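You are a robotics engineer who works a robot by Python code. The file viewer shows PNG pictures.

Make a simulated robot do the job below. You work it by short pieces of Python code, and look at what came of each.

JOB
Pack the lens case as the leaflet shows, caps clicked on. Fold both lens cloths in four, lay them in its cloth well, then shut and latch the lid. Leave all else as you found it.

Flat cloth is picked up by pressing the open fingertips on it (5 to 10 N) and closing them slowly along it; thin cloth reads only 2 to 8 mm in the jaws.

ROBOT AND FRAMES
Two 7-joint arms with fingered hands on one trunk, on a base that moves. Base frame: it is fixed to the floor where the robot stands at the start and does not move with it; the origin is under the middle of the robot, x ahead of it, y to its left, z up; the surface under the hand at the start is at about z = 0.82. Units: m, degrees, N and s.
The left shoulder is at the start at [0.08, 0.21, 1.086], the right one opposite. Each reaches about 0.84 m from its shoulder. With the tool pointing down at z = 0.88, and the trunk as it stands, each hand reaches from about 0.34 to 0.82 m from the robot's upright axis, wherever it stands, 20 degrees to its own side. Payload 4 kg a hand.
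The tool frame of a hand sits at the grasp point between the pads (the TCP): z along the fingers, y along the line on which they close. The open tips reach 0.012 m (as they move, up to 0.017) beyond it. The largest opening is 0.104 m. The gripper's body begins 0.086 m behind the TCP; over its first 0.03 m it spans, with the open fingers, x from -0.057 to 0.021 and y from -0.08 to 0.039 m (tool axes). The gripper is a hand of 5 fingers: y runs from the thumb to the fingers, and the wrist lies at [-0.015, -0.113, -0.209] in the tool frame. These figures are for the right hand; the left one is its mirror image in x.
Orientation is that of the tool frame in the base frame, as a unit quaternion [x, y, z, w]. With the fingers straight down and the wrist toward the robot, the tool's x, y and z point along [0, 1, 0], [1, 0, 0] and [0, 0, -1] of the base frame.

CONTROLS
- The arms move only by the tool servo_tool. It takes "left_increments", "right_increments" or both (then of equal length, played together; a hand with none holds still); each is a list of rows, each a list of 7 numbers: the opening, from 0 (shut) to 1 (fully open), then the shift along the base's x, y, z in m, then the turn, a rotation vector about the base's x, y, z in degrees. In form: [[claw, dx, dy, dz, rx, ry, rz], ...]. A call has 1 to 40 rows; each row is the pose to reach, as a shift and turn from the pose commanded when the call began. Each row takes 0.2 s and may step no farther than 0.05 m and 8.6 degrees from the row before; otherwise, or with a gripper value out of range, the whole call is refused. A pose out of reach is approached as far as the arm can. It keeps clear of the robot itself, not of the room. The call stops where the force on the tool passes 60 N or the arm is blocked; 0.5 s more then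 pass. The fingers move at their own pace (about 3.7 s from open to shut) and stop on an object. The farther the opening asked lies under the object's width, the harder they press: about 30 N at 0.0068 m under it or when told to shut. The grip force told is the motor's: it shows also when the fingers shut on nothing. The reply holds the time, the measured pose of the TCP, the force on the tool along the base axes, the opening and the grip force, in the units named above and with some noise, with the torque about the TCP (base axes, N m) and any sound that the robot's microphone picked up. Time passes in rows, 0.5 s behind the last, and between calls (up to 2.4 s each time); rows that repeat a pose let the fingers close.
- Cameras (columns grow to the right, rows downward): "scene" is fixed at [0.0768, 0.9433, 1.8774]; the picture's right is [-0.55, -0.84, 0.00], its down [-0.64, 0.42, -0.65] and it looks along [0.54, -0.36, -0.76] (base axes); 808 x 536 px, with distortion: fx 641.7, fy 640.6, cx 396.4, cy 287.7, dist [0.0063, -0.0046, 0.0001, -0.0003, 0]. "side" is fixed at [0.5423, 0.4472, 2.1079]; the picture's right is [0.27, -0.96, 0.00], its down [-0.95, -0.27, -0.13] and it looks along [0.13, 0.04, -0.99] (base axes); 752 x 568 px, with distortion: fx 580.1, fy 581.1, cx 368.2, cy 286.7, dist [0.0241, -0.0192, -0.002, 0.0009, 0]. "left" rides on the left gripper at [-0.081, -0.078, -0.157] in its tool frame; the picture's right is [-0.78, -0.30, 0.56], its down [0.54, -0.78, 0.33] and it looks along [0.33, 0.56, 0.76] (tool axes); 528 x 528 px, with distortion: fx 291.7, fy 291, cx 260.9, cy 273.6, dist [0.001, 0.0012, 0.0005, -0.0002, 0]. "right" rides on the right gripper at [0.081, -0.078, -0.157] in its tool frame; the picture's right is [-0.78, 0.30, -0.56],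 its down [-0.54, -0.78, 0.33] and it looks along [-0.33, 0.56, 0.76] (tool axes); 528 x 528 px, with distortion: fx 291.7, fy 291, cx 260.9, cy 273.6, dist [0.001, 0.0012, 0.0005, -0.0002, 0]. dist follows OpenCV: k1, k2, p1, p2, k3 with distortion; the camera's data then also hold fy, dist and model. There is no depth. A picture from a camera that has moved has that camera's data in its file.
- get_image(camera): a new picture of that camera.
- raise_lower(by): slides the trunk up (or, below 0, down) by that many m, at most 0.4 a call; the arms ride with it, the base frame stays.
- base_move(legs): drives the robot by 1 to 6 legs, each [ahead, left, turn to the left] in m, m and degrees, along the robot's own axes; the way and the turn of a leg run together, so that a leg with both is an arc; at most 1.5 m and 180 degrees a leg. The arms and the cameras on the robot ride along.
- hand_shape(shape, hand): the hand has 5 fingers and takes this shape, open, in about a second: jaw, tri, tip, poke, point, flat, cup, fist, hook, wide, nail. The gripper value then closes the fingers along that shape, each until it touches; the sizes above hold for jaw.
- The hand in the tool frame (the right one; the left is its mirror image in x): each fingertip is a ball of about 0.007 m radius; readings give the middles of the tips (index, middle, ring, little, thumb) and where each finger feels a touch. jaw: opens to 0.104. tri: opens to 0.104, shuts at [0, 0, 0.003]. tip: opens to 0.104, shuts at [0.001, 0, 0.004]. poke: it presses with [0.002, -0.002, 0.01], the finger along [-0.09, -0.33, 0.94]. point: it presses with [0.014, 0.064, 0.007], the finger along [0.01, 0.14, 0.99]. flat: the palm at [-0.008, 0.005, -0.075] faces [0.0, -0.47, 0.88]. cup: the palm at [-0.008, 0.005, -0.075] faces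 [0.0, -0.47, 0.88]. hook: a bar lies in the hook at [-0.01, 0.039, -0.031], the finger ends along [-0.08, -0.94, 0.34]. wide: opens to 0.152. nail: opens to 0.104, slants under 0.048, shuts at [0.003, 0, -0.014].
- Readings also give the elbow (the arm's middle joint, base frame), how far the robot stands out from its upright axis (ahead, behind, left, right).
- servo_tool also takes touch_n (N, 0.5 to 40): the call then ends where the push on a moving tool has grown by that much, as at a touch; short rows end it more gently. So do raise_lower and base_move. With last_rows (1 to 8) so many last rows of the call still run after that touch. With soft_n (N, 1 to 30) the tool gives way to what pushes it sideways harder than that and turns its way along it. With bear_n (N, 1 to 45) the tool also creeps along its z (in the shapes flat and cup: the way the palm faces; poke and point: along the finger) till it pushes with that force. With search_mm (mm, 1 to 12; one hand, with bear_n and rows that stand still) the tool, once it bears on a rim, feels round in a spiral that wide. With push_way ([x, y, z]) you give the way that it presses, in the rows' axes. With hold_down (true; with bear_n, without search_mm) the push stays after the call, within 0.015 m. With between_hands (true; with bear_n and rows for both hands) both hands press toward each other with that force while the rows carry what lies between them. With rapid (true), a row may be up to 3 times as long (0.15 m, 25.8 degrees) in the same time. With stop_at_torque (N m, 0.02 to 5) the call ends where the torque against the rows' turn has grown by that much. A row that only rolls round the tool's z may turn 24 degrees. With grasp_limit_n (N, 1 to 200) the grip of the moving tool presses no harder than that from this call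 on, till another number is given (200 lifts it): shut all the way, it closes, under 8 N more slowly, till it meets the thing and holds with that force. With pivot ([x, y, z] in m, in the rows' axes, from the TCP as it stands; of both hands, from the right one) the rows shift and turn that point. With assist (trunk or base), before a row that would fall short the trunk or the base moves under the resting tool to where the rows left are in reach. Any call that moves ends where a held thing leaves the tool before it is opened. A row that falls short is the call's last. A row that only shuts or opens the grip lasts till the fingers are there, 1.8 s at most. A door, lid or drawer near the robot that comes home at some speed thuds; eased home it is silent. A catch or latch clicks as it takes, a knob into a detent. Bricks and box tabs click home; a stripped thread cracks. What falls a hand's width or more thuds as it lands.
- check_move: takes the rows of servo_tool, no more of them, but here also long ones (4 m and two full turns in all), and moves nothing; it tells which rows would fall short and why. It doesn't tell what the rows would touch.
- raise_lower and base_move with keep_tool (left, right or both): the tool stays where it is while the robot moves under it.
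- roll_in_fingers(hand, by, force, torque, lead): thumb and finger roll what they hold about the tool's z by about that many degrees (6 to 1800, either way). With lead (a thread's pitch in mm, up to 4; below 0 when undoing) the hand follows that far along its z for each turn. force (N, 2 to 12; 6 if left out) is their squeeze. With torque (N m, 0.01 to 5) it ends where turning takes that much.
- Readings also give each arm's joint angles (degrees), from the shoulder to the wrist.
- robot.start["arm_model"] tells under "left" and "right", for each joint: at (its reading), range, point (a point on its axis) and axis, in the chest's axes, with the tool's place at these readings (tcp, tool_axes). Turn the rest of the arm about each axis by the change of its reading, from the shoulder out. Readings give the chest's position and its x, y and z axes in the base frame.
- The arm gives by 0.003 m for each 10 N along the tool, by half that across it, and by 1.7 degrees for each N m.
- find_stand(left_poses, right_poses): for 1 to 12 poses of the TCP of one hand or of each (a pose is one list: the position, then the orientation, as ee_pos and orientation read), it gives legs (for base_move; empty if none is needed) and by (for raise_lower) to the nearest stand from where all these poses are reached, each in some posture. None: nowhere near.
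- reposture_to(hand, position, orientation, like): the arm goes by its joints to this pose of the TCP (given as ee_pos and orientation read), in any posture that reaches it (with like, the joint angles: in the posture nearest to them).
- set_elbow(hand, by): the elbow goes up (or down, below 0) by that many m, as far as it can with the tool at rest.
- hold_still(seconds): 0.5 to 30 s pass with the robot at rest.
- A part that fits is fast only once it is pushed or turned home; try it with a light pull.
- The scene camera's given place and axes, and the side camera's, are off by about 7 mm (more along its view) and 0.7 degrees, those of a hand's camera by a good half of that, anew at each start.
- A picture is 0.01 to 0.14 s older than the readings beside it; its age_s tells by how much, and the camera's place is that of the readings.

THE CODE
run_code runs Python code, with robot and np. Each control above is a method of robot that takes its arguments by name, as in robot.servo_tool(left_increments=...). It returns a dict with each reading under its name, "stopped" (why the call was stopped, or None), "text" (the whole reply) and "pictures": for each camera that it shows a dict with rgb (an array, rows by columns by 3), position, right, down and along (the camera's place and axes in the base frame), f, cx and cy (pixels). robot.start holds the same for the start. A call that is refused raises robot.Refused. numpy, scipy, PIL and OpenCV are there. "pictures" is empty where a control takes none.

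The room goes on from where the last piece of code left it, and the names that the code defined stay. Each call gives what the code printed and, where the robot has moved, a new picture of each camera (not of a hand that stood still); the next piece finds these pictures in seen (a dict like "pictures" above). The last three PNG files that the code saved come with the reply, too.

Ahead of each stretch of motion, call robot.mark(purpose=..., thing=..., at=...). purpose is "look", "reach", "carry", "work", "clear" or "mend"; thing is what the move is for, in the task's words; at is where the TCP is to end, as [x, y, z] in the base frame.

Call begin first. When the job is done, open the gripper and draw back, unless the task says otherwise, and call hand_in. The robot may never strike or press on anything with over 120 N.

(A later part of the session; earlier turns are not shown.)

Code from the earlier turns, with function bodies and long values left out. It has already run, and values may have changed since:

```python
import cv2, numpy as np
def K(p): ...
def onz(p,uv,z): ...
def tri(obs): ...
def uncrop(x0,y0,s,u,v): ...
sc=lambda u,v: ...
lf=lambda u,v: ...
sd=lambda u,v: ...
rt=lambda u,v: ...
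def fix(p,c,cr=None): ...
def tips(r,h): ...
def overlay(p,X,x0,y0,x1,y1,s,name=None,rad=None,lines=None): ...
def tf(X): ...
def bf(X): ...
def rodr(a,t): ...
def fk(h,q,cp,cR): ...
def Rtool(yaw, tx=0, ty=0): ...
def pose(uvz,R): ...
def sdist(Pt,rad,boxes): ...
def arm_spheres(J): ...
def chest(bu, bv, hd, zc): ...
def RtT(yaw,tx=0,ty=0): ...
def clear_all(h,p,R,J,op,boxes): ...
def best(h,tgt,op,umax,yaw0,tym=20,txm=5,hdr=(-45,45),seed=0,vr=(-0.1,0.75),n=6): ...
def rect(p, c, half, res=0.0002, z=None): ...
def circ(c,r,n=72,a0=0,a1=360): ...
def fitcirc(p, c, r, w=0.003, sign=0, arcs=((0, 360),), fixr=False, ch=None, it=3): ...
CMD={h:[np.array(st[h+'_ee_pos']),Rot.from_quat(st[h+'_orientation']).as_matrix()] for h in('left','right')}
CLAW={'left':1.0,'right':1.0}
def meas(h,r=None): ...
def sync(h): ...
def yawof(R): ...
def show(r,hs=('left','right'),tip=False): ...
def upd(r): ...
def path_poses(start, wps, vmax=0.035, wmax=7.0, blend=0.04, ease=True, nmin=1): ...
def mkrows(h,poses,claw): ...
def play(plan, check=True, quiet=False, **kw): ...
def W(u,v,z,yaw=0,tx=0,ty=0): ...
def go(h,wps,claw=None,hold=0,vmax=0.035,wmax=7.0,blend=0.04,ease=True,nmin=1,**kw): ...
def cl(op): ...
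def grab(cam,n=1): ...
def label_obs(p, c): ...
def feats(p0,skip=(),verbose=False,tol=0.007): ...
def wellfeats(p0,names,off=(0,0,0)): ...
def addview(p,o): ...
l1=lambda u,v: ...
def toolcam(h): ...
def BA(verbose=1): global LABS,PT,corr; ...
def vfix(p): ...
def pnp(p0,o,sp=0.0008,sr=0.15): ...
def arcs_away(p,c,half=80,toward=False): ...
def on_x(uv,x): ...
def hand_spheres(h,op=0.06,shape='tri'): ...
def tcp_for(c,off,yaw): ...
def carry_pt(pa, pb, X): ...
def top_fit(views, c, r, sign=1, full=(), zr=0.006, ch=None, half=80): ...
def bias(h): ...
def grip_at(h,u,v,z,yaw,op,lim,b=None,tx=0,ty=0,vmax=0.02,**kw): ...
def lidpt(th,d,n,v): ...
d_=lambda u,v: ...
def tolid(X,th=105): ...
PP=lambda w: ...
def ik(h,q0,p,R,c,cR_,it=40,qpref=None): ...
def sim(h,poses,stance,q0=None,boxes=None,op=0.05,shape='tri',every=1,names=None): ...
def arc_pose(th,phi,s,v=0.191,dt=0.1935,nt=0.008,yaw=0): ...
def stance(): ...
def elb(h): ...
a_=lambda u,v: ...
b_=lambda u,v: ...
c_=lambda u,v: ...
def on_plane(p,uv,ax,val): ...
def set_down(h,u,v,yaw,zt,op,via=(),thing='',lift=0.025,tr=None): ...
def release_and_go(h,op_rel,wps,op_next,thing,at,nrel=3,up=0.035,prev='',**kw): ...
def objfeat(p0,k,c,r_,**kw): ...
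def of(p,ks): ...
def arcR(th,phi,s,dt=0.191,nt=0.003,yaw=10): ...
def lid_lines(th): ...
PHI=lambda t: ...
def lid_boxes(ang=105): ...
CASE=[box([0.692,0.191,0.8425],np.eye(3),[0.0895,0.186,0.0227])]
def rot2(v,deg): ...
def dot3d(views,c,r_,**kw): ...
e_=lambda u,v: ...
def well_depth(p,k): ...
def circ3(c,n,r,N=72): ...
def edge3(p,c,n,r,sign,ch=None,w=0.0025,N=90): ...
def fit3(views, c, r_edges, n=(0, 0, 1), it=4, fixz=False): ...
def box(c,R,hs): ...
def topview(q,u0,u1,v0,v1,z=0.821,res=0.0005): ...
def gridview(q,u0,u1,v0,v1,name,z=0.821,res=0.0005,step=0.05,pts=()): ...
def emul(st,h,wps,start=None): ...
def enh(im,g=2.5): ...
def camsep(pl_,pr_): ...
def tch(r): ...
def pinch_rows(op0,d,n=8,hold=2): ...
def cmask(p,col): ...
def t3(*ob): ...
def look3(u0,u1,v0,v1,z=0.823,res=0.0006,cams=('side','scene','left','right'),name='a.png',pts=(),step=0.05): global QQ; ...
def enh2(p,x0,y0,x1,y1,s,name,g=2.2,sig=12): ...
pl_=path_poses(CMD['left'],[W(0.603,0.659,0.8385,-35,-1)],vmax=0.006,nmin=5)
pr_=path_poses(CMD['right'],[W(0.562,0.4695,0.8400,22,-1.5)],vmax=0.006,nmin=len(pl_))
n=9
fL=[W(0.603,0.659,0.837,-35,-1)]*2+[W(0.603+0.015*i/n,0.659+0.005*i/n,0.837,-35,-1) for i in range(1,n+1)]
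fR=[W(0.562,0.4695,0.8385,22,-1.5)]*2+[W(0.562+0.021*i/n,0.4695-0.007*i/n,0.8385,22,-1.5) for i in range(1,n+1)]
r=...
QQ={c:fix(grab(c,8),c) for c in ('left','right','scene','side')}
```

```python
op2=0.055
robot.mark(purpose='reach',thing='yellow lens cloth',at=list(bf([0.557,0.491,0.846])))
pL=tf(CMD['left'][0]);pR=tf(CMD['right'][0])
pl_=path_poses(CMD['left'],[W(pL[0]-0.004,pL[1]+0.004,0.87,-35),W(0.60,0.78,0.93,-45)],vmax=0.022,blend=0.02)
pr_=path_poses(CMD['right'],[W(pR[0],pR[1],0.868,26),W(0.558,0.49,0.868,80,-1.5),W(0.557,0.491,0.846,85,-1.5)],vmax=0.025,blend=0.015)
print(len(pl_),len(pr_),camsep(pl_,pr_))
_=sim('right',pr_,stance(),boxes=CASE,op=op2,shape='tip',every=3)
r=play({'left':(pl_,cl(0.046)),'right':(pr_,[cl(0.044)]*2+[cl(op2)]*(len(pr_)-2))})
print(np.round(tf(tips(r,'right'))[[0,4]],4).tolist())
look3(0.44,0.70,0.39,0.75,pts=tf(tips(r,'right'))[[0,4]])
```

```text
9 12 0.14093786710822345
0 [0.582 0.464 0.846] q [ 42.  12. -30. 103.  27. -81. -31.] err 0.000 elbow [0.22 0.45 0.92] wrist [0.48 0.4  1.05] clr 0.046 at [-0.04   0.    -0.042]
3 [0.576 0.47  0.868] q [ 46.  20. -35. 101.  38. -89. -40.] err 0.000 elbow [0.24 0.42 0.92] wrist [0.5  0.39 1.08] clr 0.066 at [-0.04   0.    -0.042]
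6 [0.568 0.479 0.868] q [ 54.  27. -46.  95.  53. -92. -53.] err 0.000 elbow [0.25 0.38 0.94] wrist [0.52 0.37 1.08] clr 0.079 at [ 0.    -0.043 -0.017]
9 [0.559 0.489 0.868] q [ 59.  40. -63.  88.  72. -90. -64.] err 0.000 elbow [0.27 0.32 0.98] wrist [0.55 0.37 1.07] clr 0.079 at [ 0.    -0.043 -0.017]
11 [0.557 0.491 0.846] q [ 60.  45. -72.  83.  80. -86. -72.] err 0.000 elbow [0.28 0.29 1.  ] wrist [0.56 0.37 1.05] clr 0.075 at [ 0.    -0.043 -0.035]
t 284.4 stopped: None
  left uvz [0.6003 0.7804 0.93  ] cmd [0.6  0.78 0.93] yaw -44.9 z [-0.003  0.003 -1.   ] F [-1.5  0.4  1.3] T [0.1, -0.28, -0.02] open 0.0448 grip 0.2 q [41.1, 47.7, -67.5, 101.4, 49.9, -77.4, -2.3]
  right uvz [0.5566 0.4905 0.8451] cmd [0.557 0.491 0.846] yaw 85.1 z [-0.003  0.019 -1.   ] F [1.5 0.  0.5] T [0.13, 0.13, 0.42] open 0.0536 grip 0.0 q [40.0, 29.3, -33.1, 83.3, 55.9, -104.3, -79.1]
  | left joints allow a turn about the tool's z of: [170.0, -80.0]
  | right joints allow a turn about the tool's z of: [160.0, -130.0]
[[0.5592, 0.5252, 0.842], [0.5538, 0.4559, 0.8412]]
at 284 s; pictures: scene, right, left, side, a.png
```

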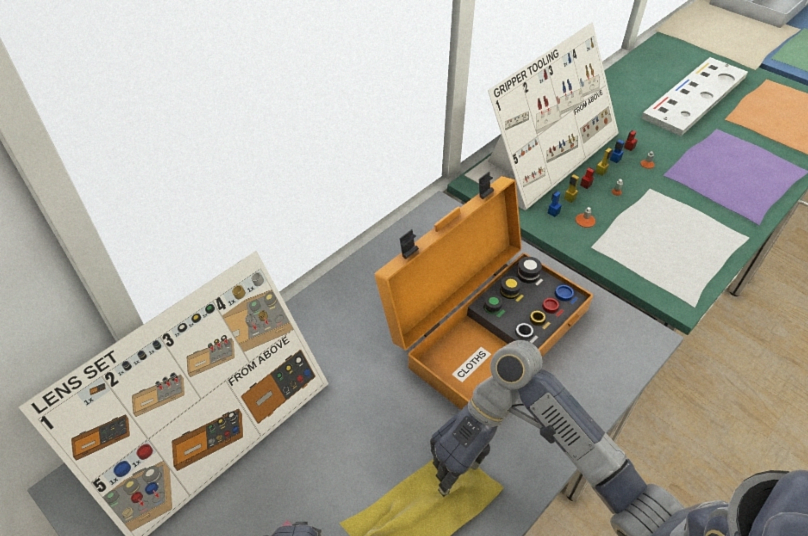

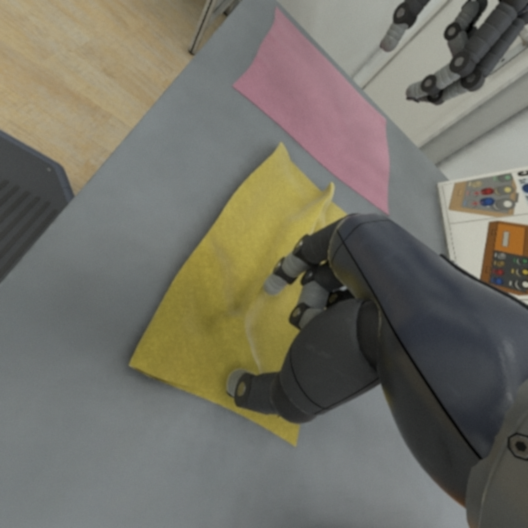

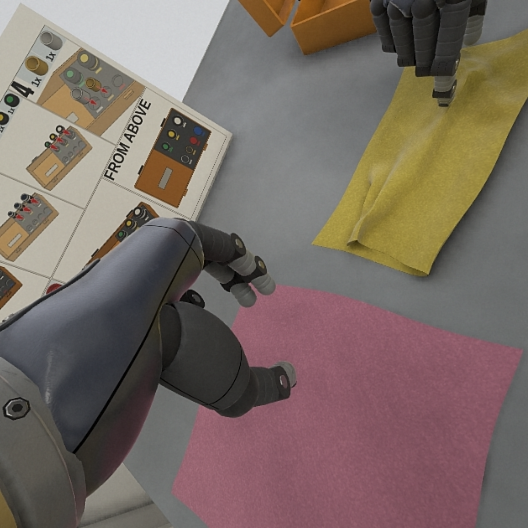

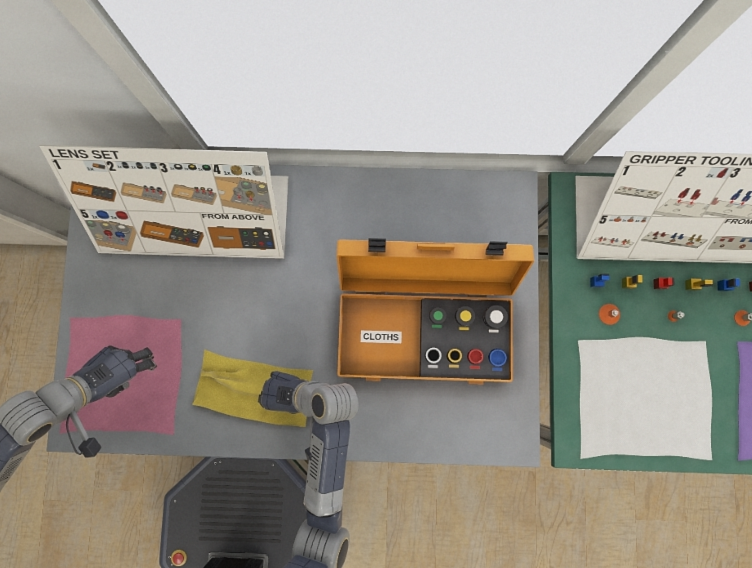

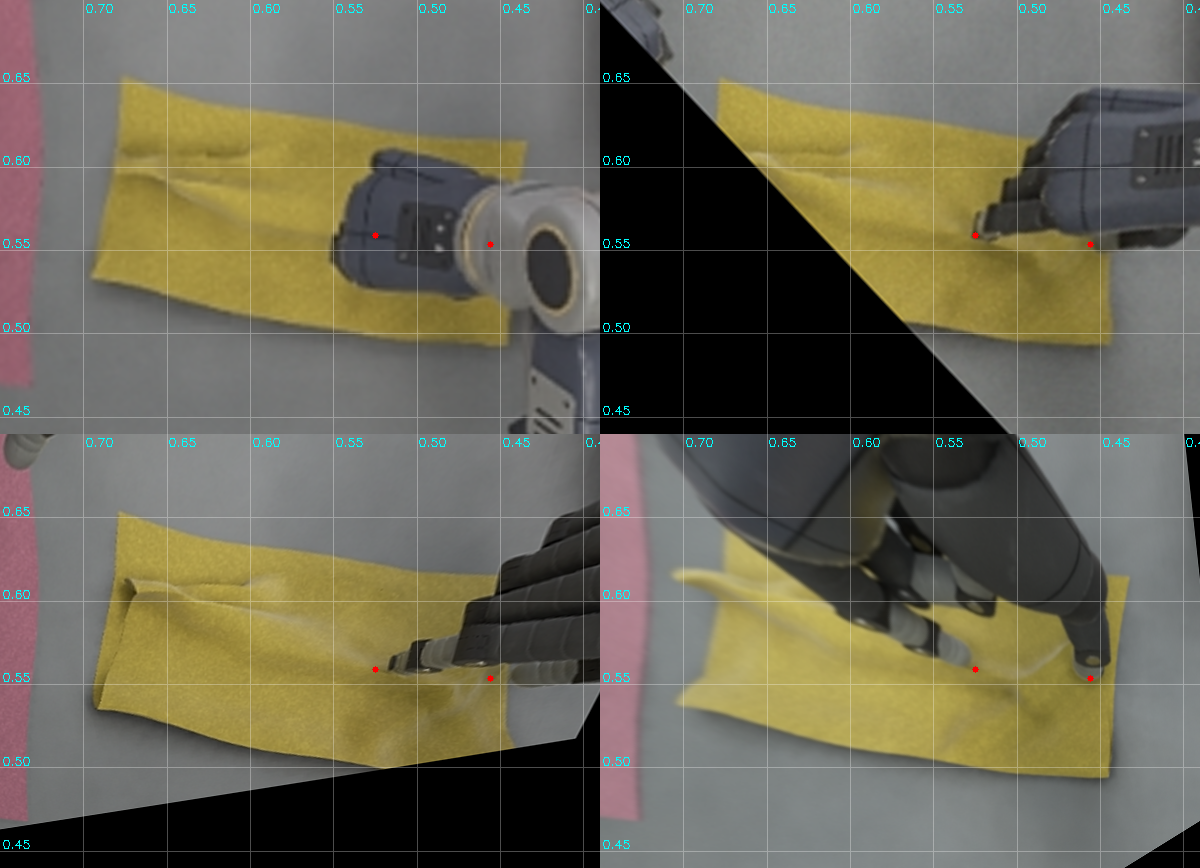

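```python
QQ={c:fix(grab(c,8),c) for c in ('left','right')}
enh2(QQ['left'],300,150,460,290,6,'a.png',g=1.8);enh2(QQ['right'],115,310,320,460,5,'b.png',g=2.2)
```

```text
at 284 s; pictures: a.png, b.png
```

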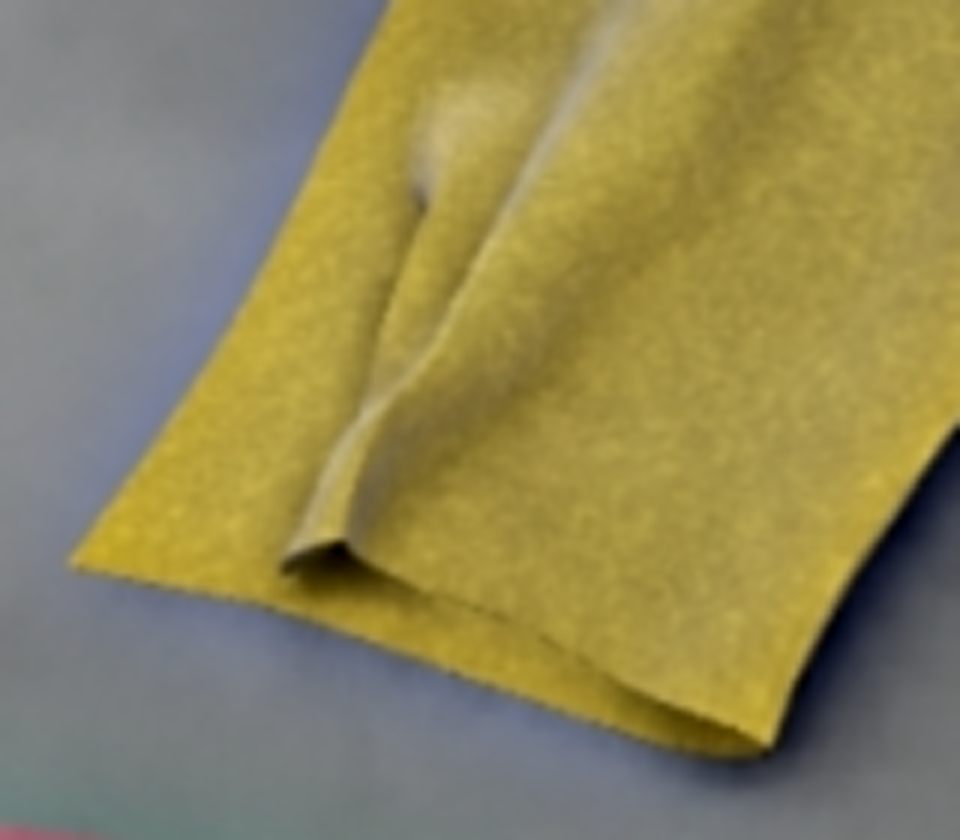

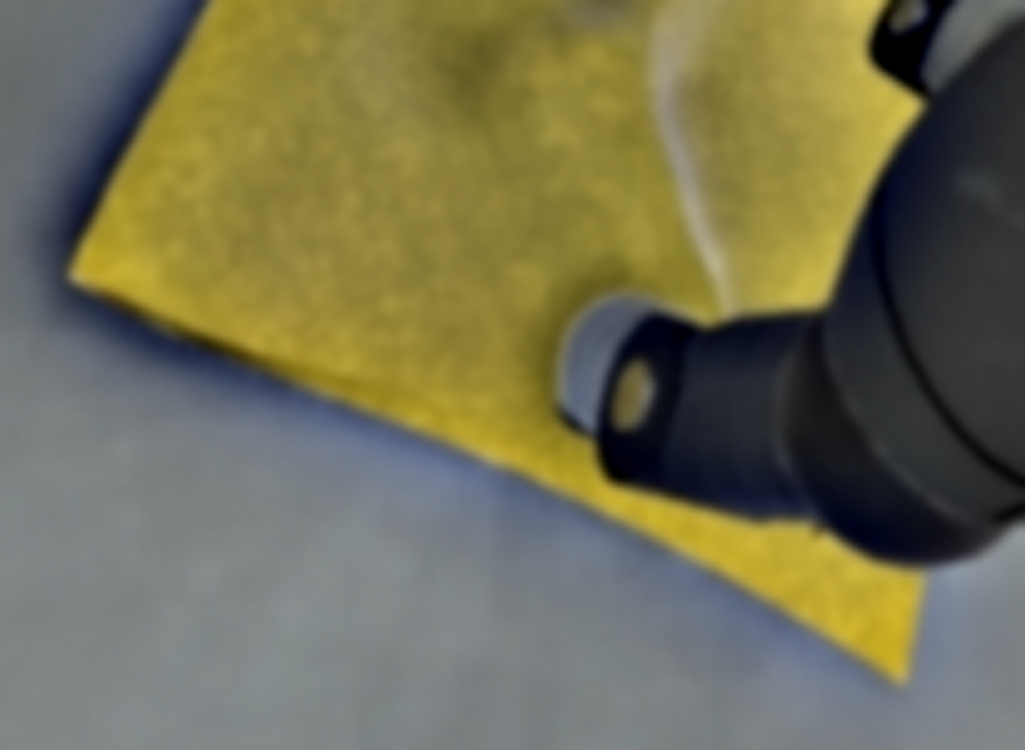

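```python
robot.mark(purpose='work',thing='yellow lens cloth',at=list(bf([0.557,0.494,0.835])))
ps_=[W(0.557,0.494,z,85,-1.1) for z in (0.841,0.837,0.8345,0.8335,0.8335,0.8335,0.8335)]
r=play({'right':(ps_,cl(op2))},bear_n=8)
print(np.round(tf(tips(r,'right'))[[0,4]],4).tolist())
r=upd(robot.servo_tool(right_increments=[[0,0,0,0,0,0,0]]*3,bear_n=8,grasp_limit_n=15));sync('right');CLAW['right']=0
show(r,['right']);tch(r);print(np.round(tf(tips(r,'right'))[[0,4]],4).tolist())
look3(0.44,0.70,0.39,0.75)
enh2(QQ['right'],130,220,330,430,4.5,'b.png',g=1.8)
```

```text
t 286.3 stopped: None
  right uvz [0.5573 0.4941 0.833 ] cmd [0.5573 0.4941 0.833 ] yaw 85.1 z [ 0.001  0.008 -1.   ] F [0.3 0.5 7.2] T [-0.2, 0.06, 0.1] open 0.0555 grip 0.1 q [39.6, 28.3, -33.6, 82.4, 54.4, -102.5, -80.2]
  | left_mean force: [-0.18, -0.44, 1.88]
  | right_mean force: [-0.23, 0.71, 9.33]
  | right joints allow a turn about the tool's z of: [160.0, -130.0]
[[0.5599, 0.5287, 0.8296], [0.5545, 0.4594, 0.8294]]
t 290.0 stopped: None
  right uvz [0.5569 0.4938 0.8321] cmd [0.5569 0.4938 0.8321] yaw 84.9 z [ 0.002  0.012 -1.   ] F [-0.6 -0.9  7.8] T [-0.04, 0.16, 0.03] open 0.0019 grip 15.0 q [39.7, 28.1, -33.5, 82.3, 54.5, -102.4, -80.4]
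  | left_mean force: [-0.32, -0.51, 1.99]
  | right_mean force: [-0.08, -0.86, 7.81]
  | right joints allow a turn about the tool's z of: [160.0, -130.0]
[[0.5527, 0.4873, 0.8321], [0.5548, 0.4731, 0.8296]]
at 291 s; pictures: scene, right, side, a.png, b.png
```

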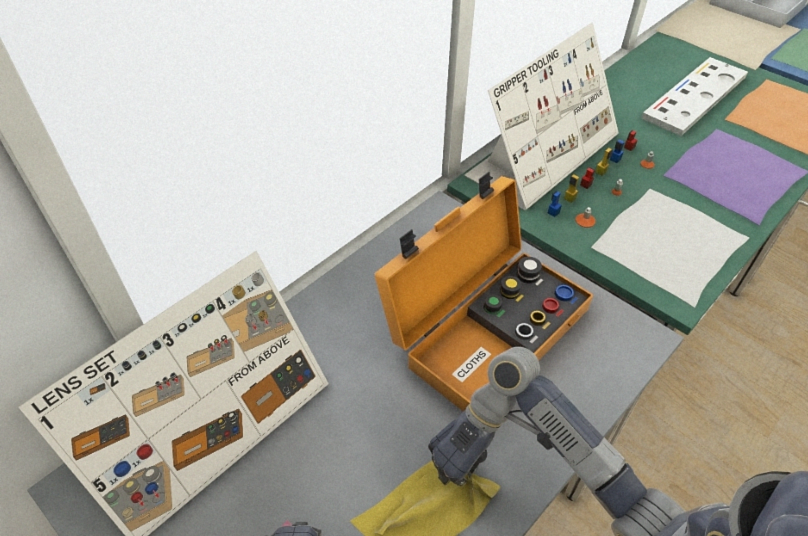

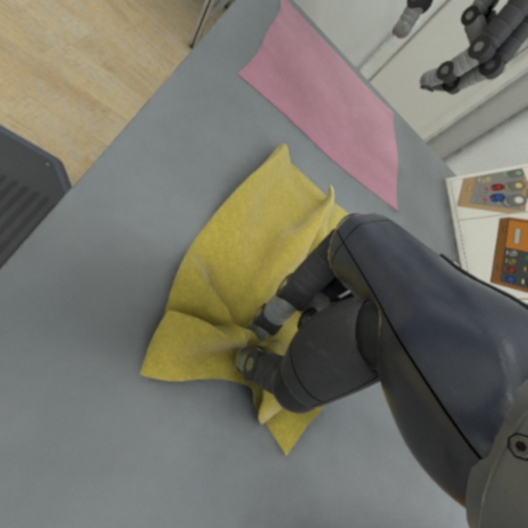

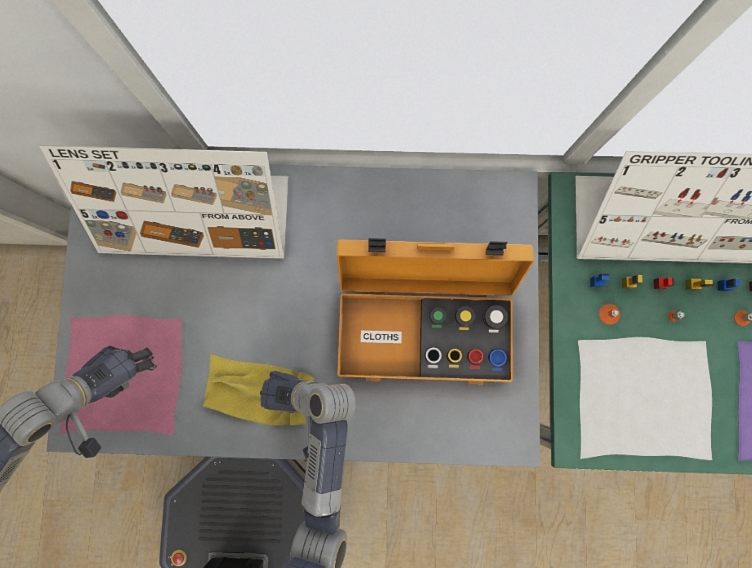

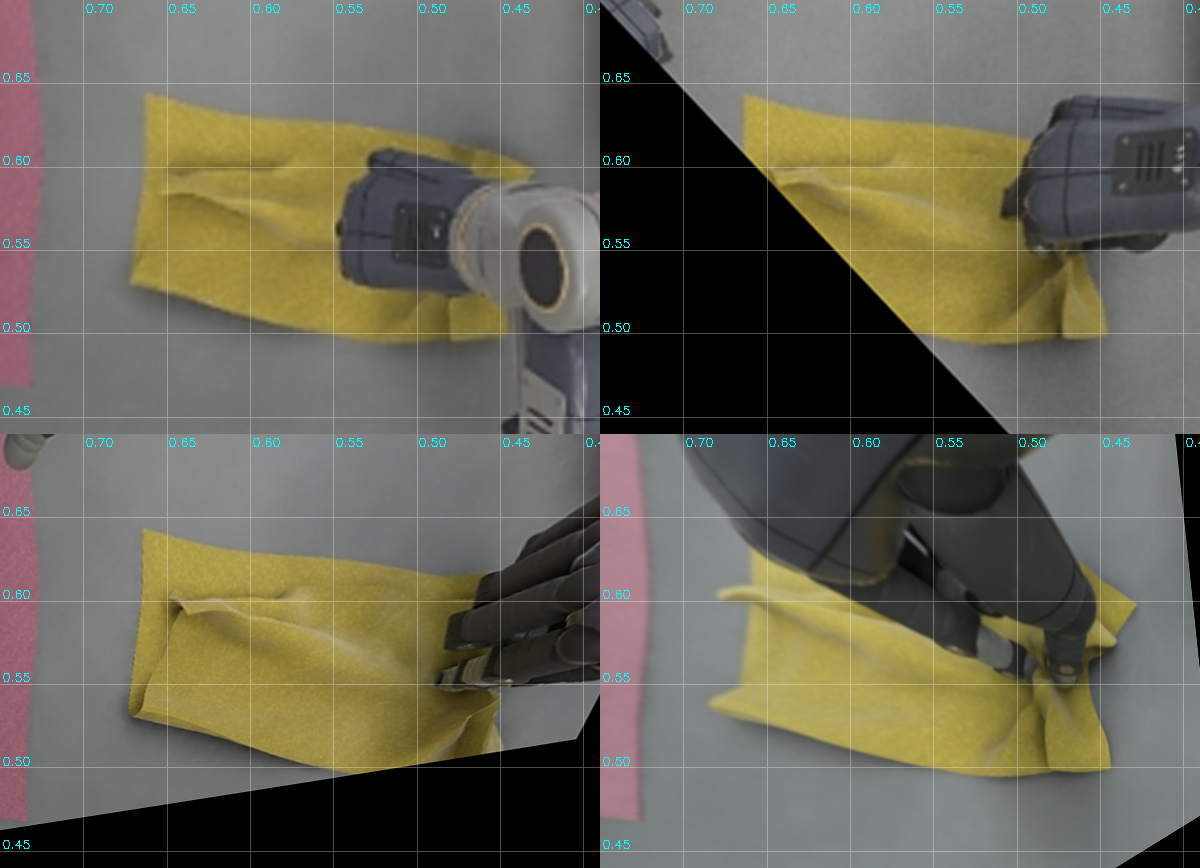

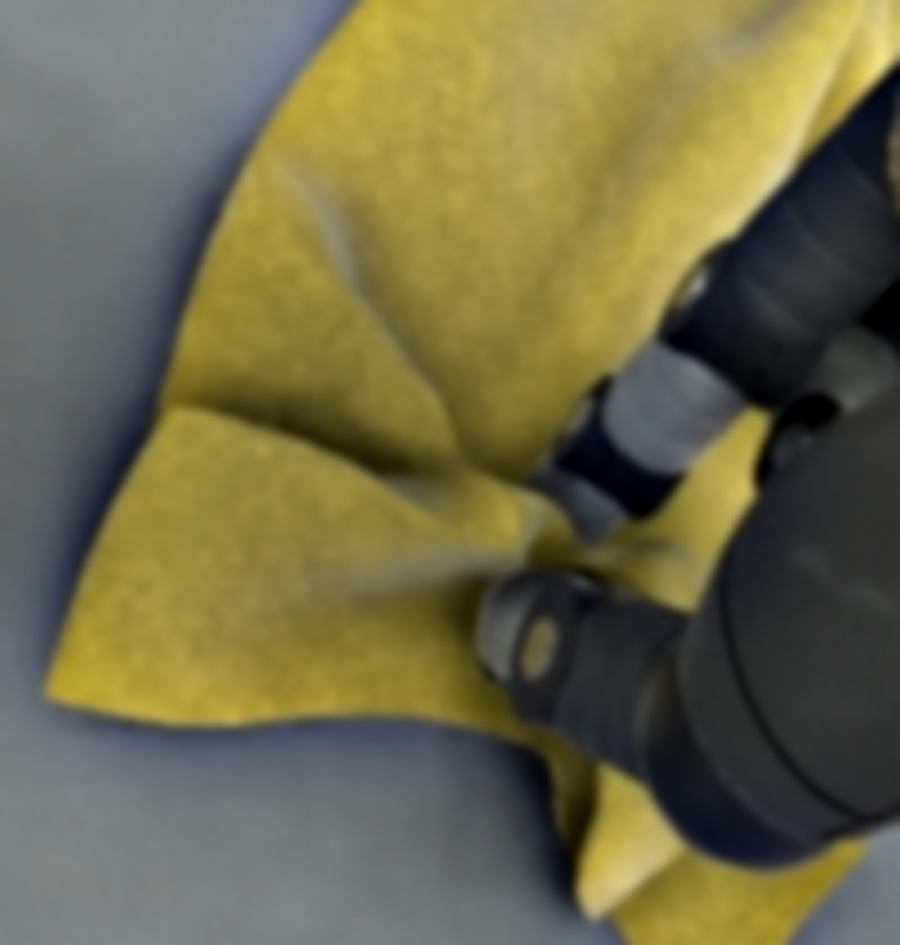

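```python
CMD['right'][0]=CMD['right'][0]-[0,0,0.002]
robot.mark(purpose='work',thing='yellow lens cloth',at=list(bf([0.56,0.485,1.02])))
pr_=path_poses(CMD['right'],[W(0.557,0.497,0.87,85,0),W(0.56,0.50,0.94,87,0),W(0.56,0.485,1.02,88,0)],vmax=0.022,blend=0.03)
r=play({'right':(pr_+[pr_[-1]]*2,0)})
print(np.round(tf(tips(r,'right'))[[0,4]],4).tolist())
QQ={c:fix(grab(c,4),c) for c in ('left','right','scene')}
enh2(QQ['left'],330,0,528,230,4,'a.png',g=1.6);enh2(QQ['right'],130,220,330,430,4.5,'b.png',g=1.6);enh2(QQ['scene'],380,360,530,510,6,'c.png',g=1.6)
```

```text
t 293.5 stopped: None
  right uvz [0.5605 0.485  1.0186] cmd [0.56  0.485 1.02 ] yaw 87.9 z [-0.004  0.001 -1.   ] F [-0.4  0.5 -2.5] T [-0.02, 0.19, 0.0] open 0.0008 grip 15.5 q [48.2, 59.6, -48.3, 89.1, 88.0, -107.3, -54.9]
  | left_mean force: [-1.06, -0.09, 0.44]
  | right_mean force: [-0.3, 0.42, -2.35]
  | right joints allow a turn about the tool's z of: [210.0, -120.0]
[[0.557, 0.4783, 1.0177], [0.5599, 0.4654, 1.0157]]
at 294 s; pictures: scene, right, side, a.png, b.png, c.png
```

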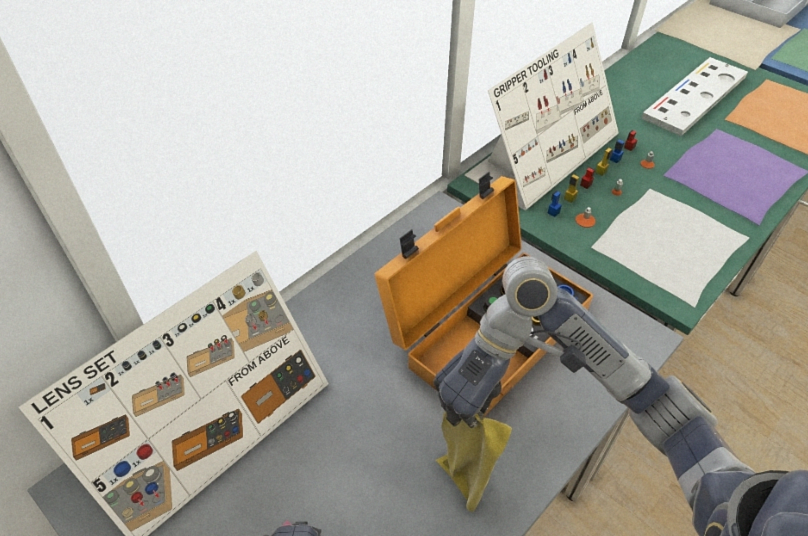

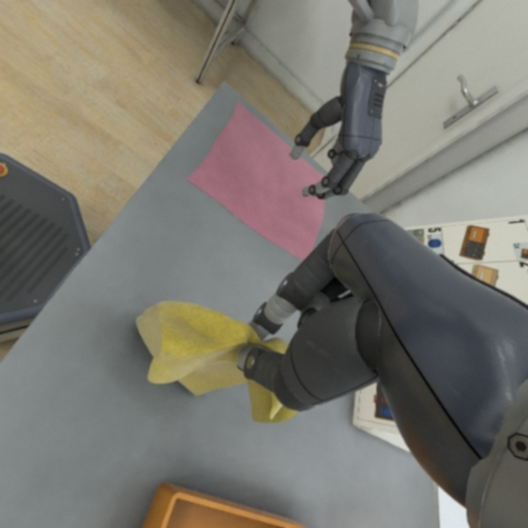

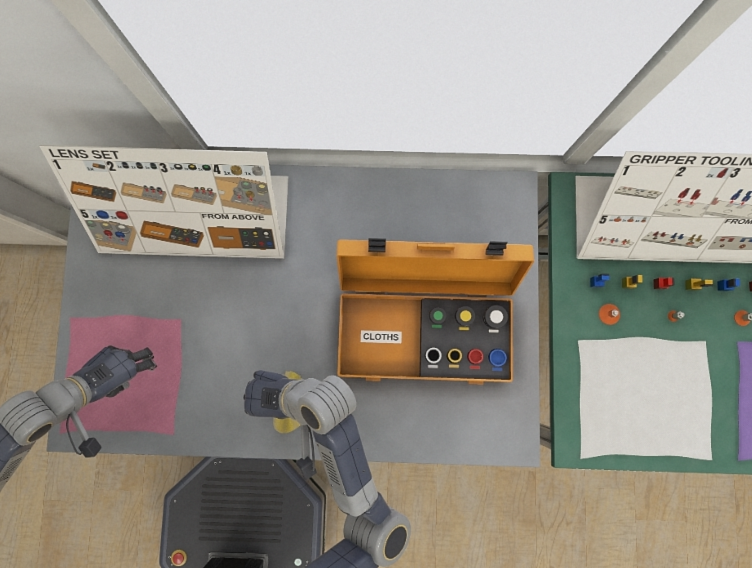

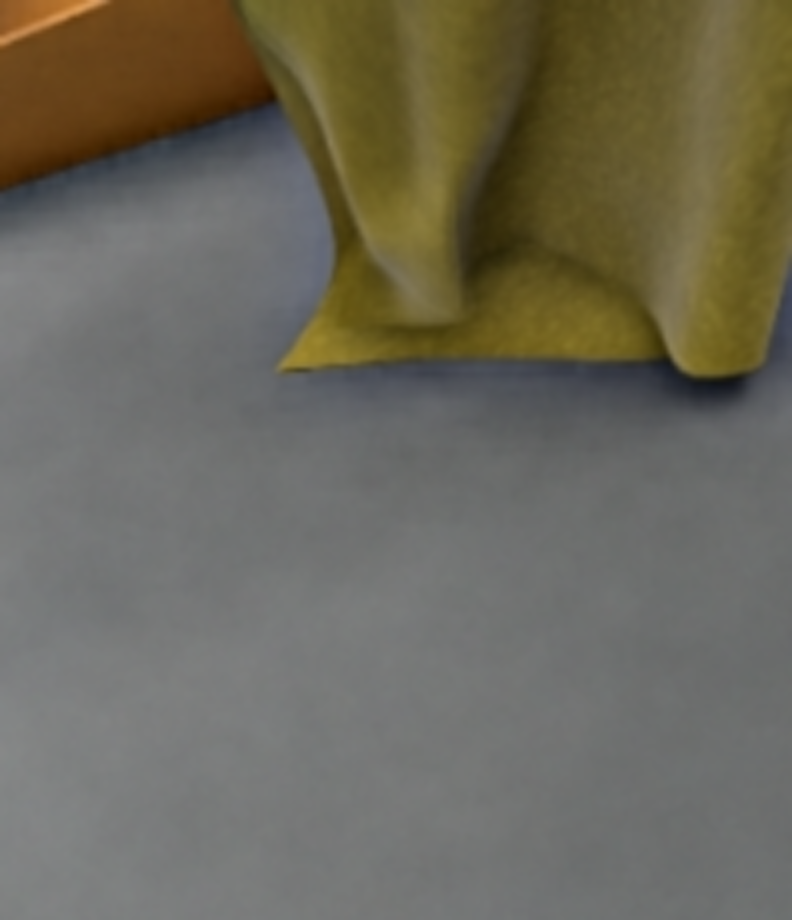

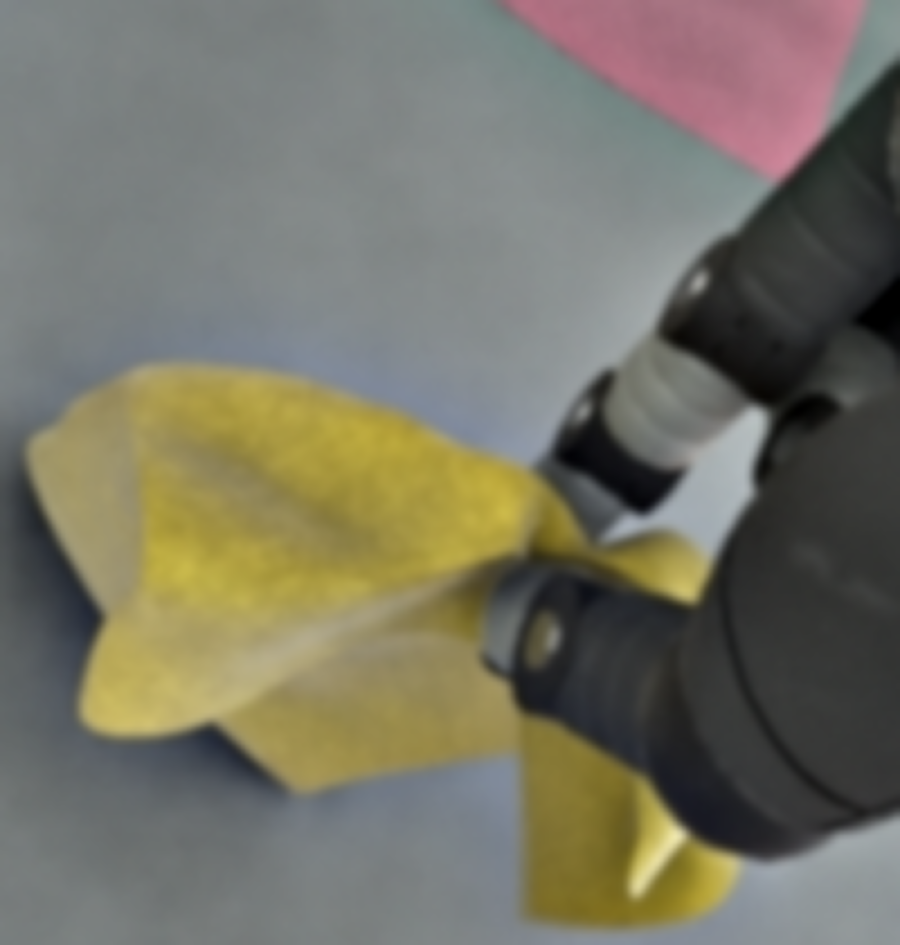

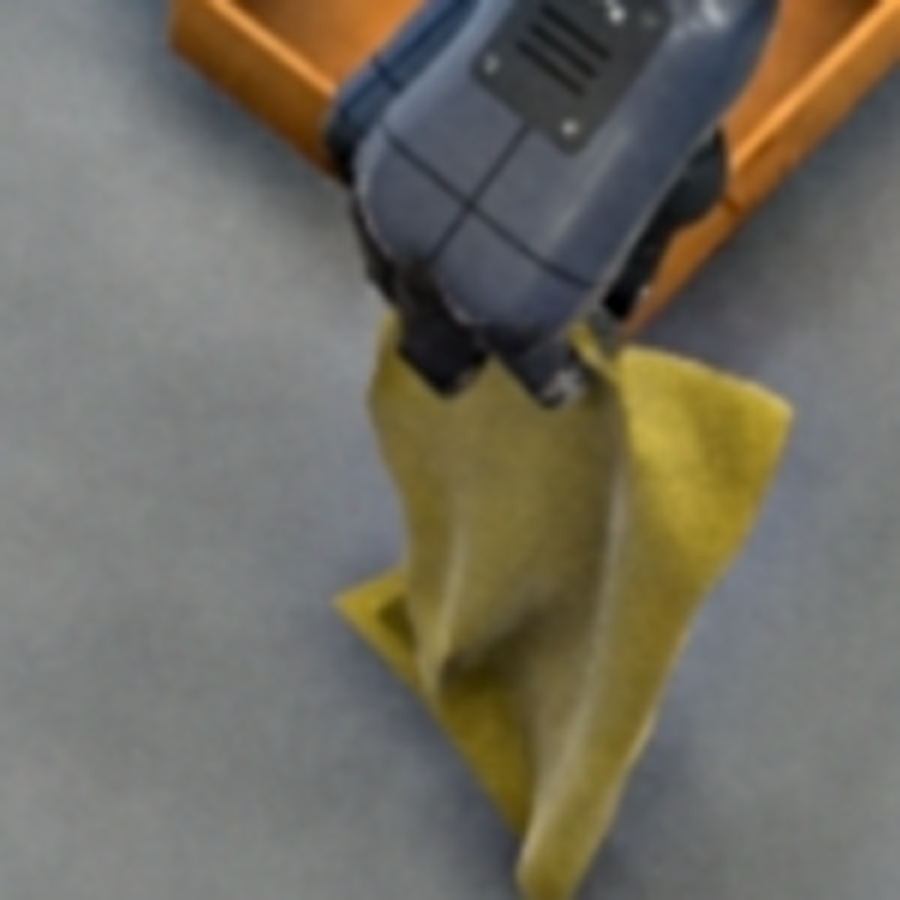

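```python
t3((QQ['left'],(400,92.5)),(QQ['scene'],(435.5,460)));t3((QQ['left'],(512,93)),(QQ['scene'],(472,510)));t3((QQ['left'],(442,79)),(QQ['scene'],(453,475)))
robot.mark(purpose='work',thing='yellow lens cloth',at=list(bf([0.56,0.475,1.05])))
pr_=path_poses(CMD['right'],[W(0.56,0.475,1.05,88,-3)],vmax=0.015)
r=play({'right':(pr_+[pr_[-1]]*1,0)})
QQ={c:fix(grab(c,4),c) for c in ('left','right','scene')}
enh2(QQ['left'],370,0,528,130,6,'a.png',g=1.6);enh2(QQ['right'],130,220,330,430,4.5,'b.png',g=1.6);enh2(QQ['scene'],390,350,530,520,5.5,'c.png',g=1.6)
```

```text
[0.6115 0.4851 0.8204] [[0.1, -0.0], [-0.0, -0.0]]
[0.5096 0.5096 0.8189] [[1.5, 0.2], [-0.4, -0.6]]
[0.5688 0.4891 0.8304] [[0.3, -0.0], [-0.1, -0.1]]
t 295.6 stopped: None
  right uvz [0.5602 0.4748 1.0483] cmd [0.56  0.475 1.05 ] yaw 88.1 z [-0.004  0.055 -0.998] F [ 1.9  0.1 -2.1] T [0.1, 0.4, 0.01] open 0.0008 grip 14.4 q [52.3, 66.2, -51.6, 86.9, 98.1, -104.4, -55.0]
  | right joints allow a turn about the tool's z of: [180.0, -100.0]
at 296 s; pictures: scene, right, side, a.png, b.png, c.png
```

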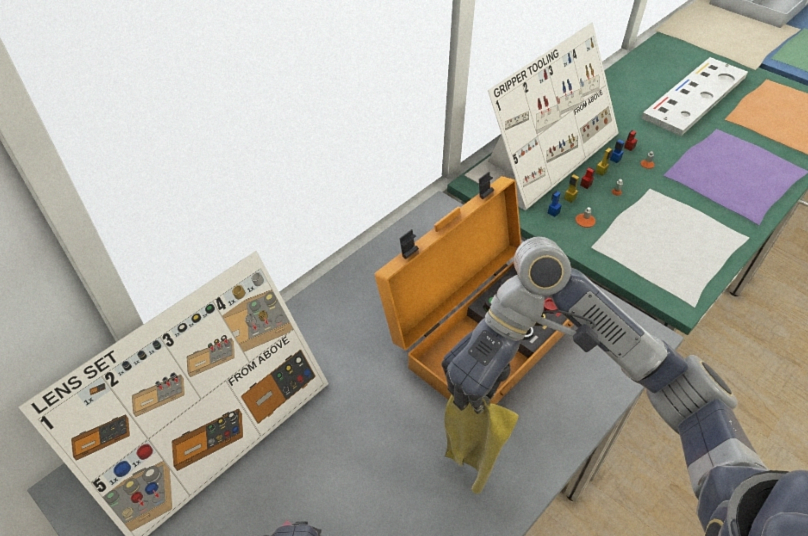

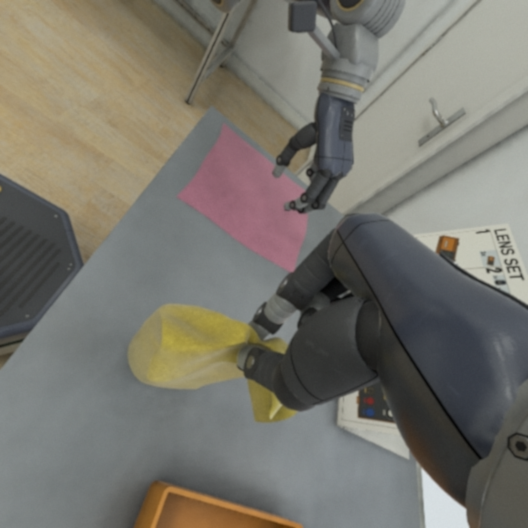

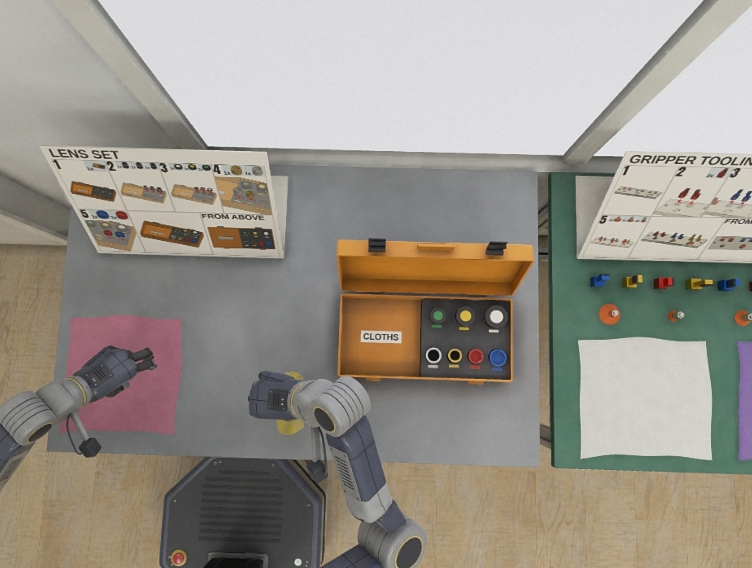

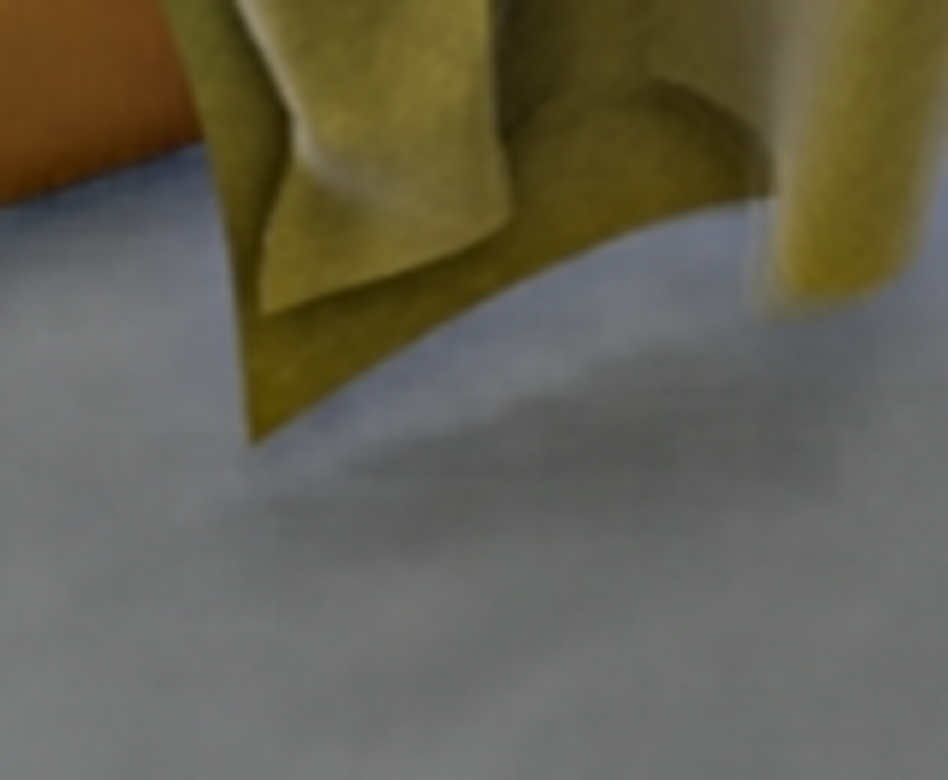

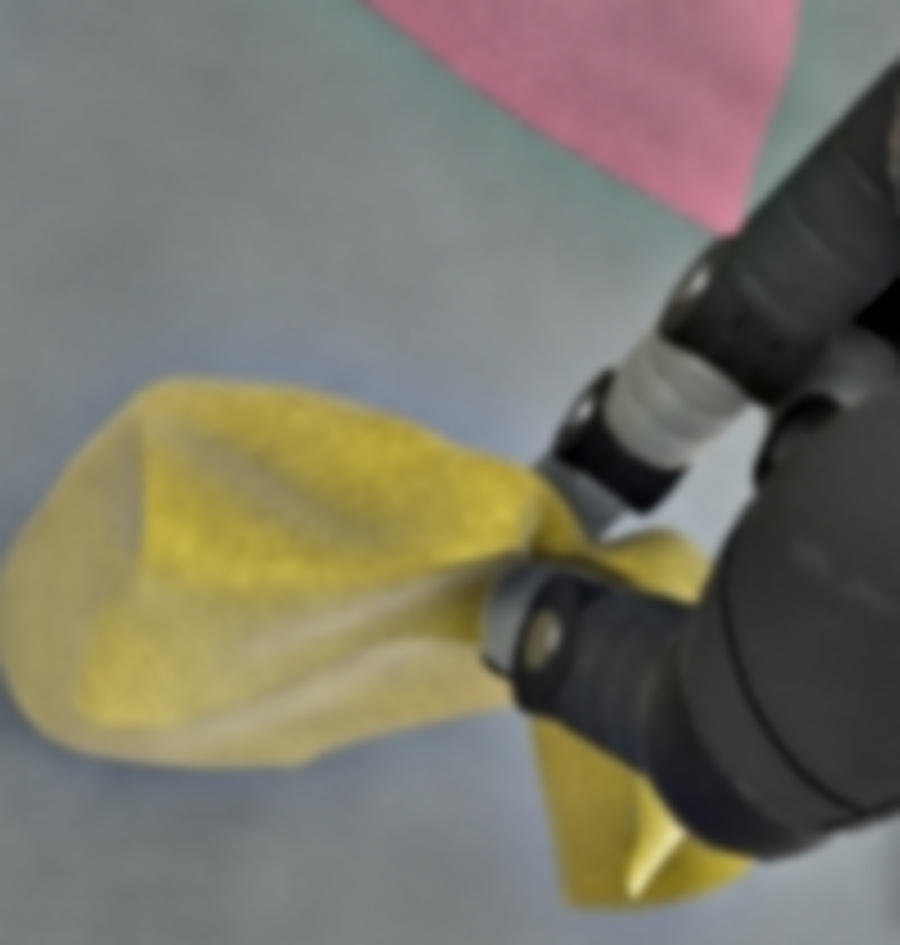

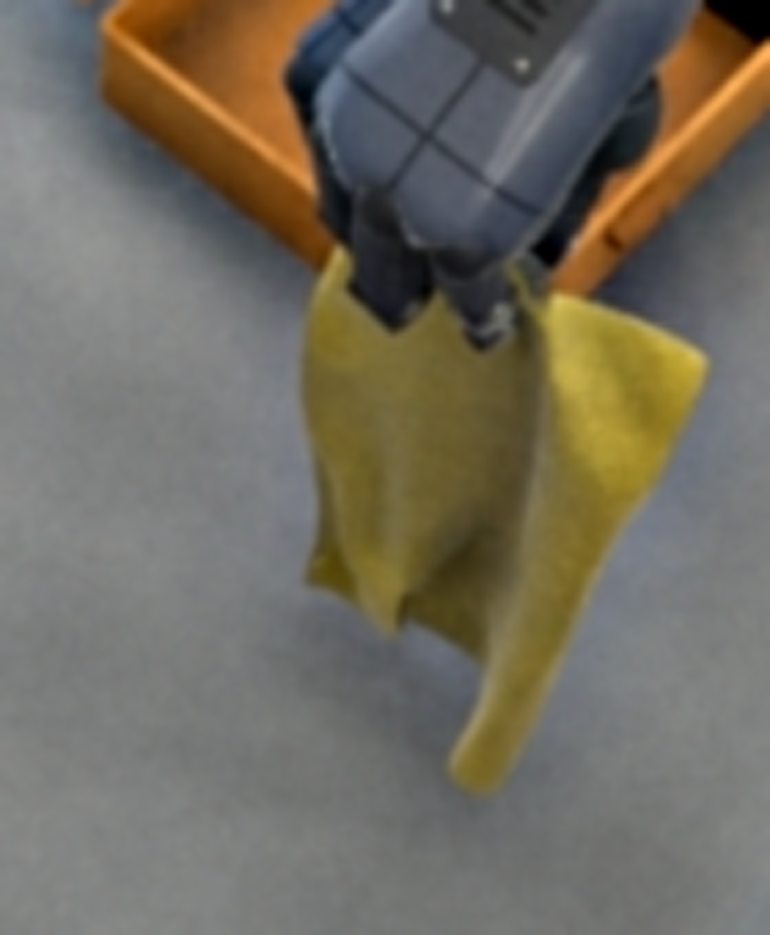

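```python
L_=lambda x,y:(370+x/6,y/6);S_=lambda x,y:(390+x/5.5,350+y/5.5)
t3((QQ['left'],L_(250,445)),(QQ['scene'],S_(305,580)))
t3((QQ['left'],L_(512,215)),(QQ['scene'],S_(395,635)))
t3((QQ['left'],L_(830,315)),(QQ['scene'],S_(475,792)))
t3((QQ['left'],L_(745,200)),(QQ['scene'],S_(470,655)))
t3((QQ['right'],(130+85/4.5,220+710/4.5)),(QQ['scene'],S_(708,358)));
```

```text
[0.6026 0.4689 0.8264] [[0.0, -0.0], [-0.0, -0.0]]
[0.5597 0.479  0.8638] [[-1.1, 0.2], [0.4, 0.3]]
[0.5167 0.494  0.8471] [[2.3, 0.0], [-0.7, -0.8]]
[0.5388 0.4606 0.8435] [[-7.2, 0.3], [2.3, 2.5]]
[0.5119 0.425  1.0245] [[-2.3, -0.7], [-0.7, -0.6]]
at 296 s; pictures: none, as the robot has not moved
```

```python
robot.mark(purpose='work',thing='yellow lens cloth',at=list(bf([0.56,0.585,0.965])))
pr_=path_poses(CMD['right'],[W(0.56,0.495,1.022,88,-3),W(0.56,0.535,1.0,88,-2),W(0.56,0.585,0.965,88,0)],vmax=0.018,blend=0.02)
print(camsep([CMD['left']],pr_))
r=play({'right':(pr_,0)})
look3(0.44,0.70,0.39,0.75)
enh2(QQ['right'],100,220,360,528,3.2,'b.png',g=1.6)
```

```text
0.2802370414991471
t 299.0 stopped: None
  right uvz [0.5603 0.5855 0.9633] cmd [0.56  0.585 0.965] yaw 88.2 z [-0.001  0.006 -1.   ] F [ 0.7 -1.1 -1.4] T [0.29, 0.06, 0.23] open 0.0008 grip 14.9 q [43.6, 58.2, -65.0, 92.9, 85.7, -88.3, -47.8]
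  | right joints allow a turn about the tool's z of: [110.0, -140.0]
at 299 s; pictures: scene, right, side, a.png, b.png
```

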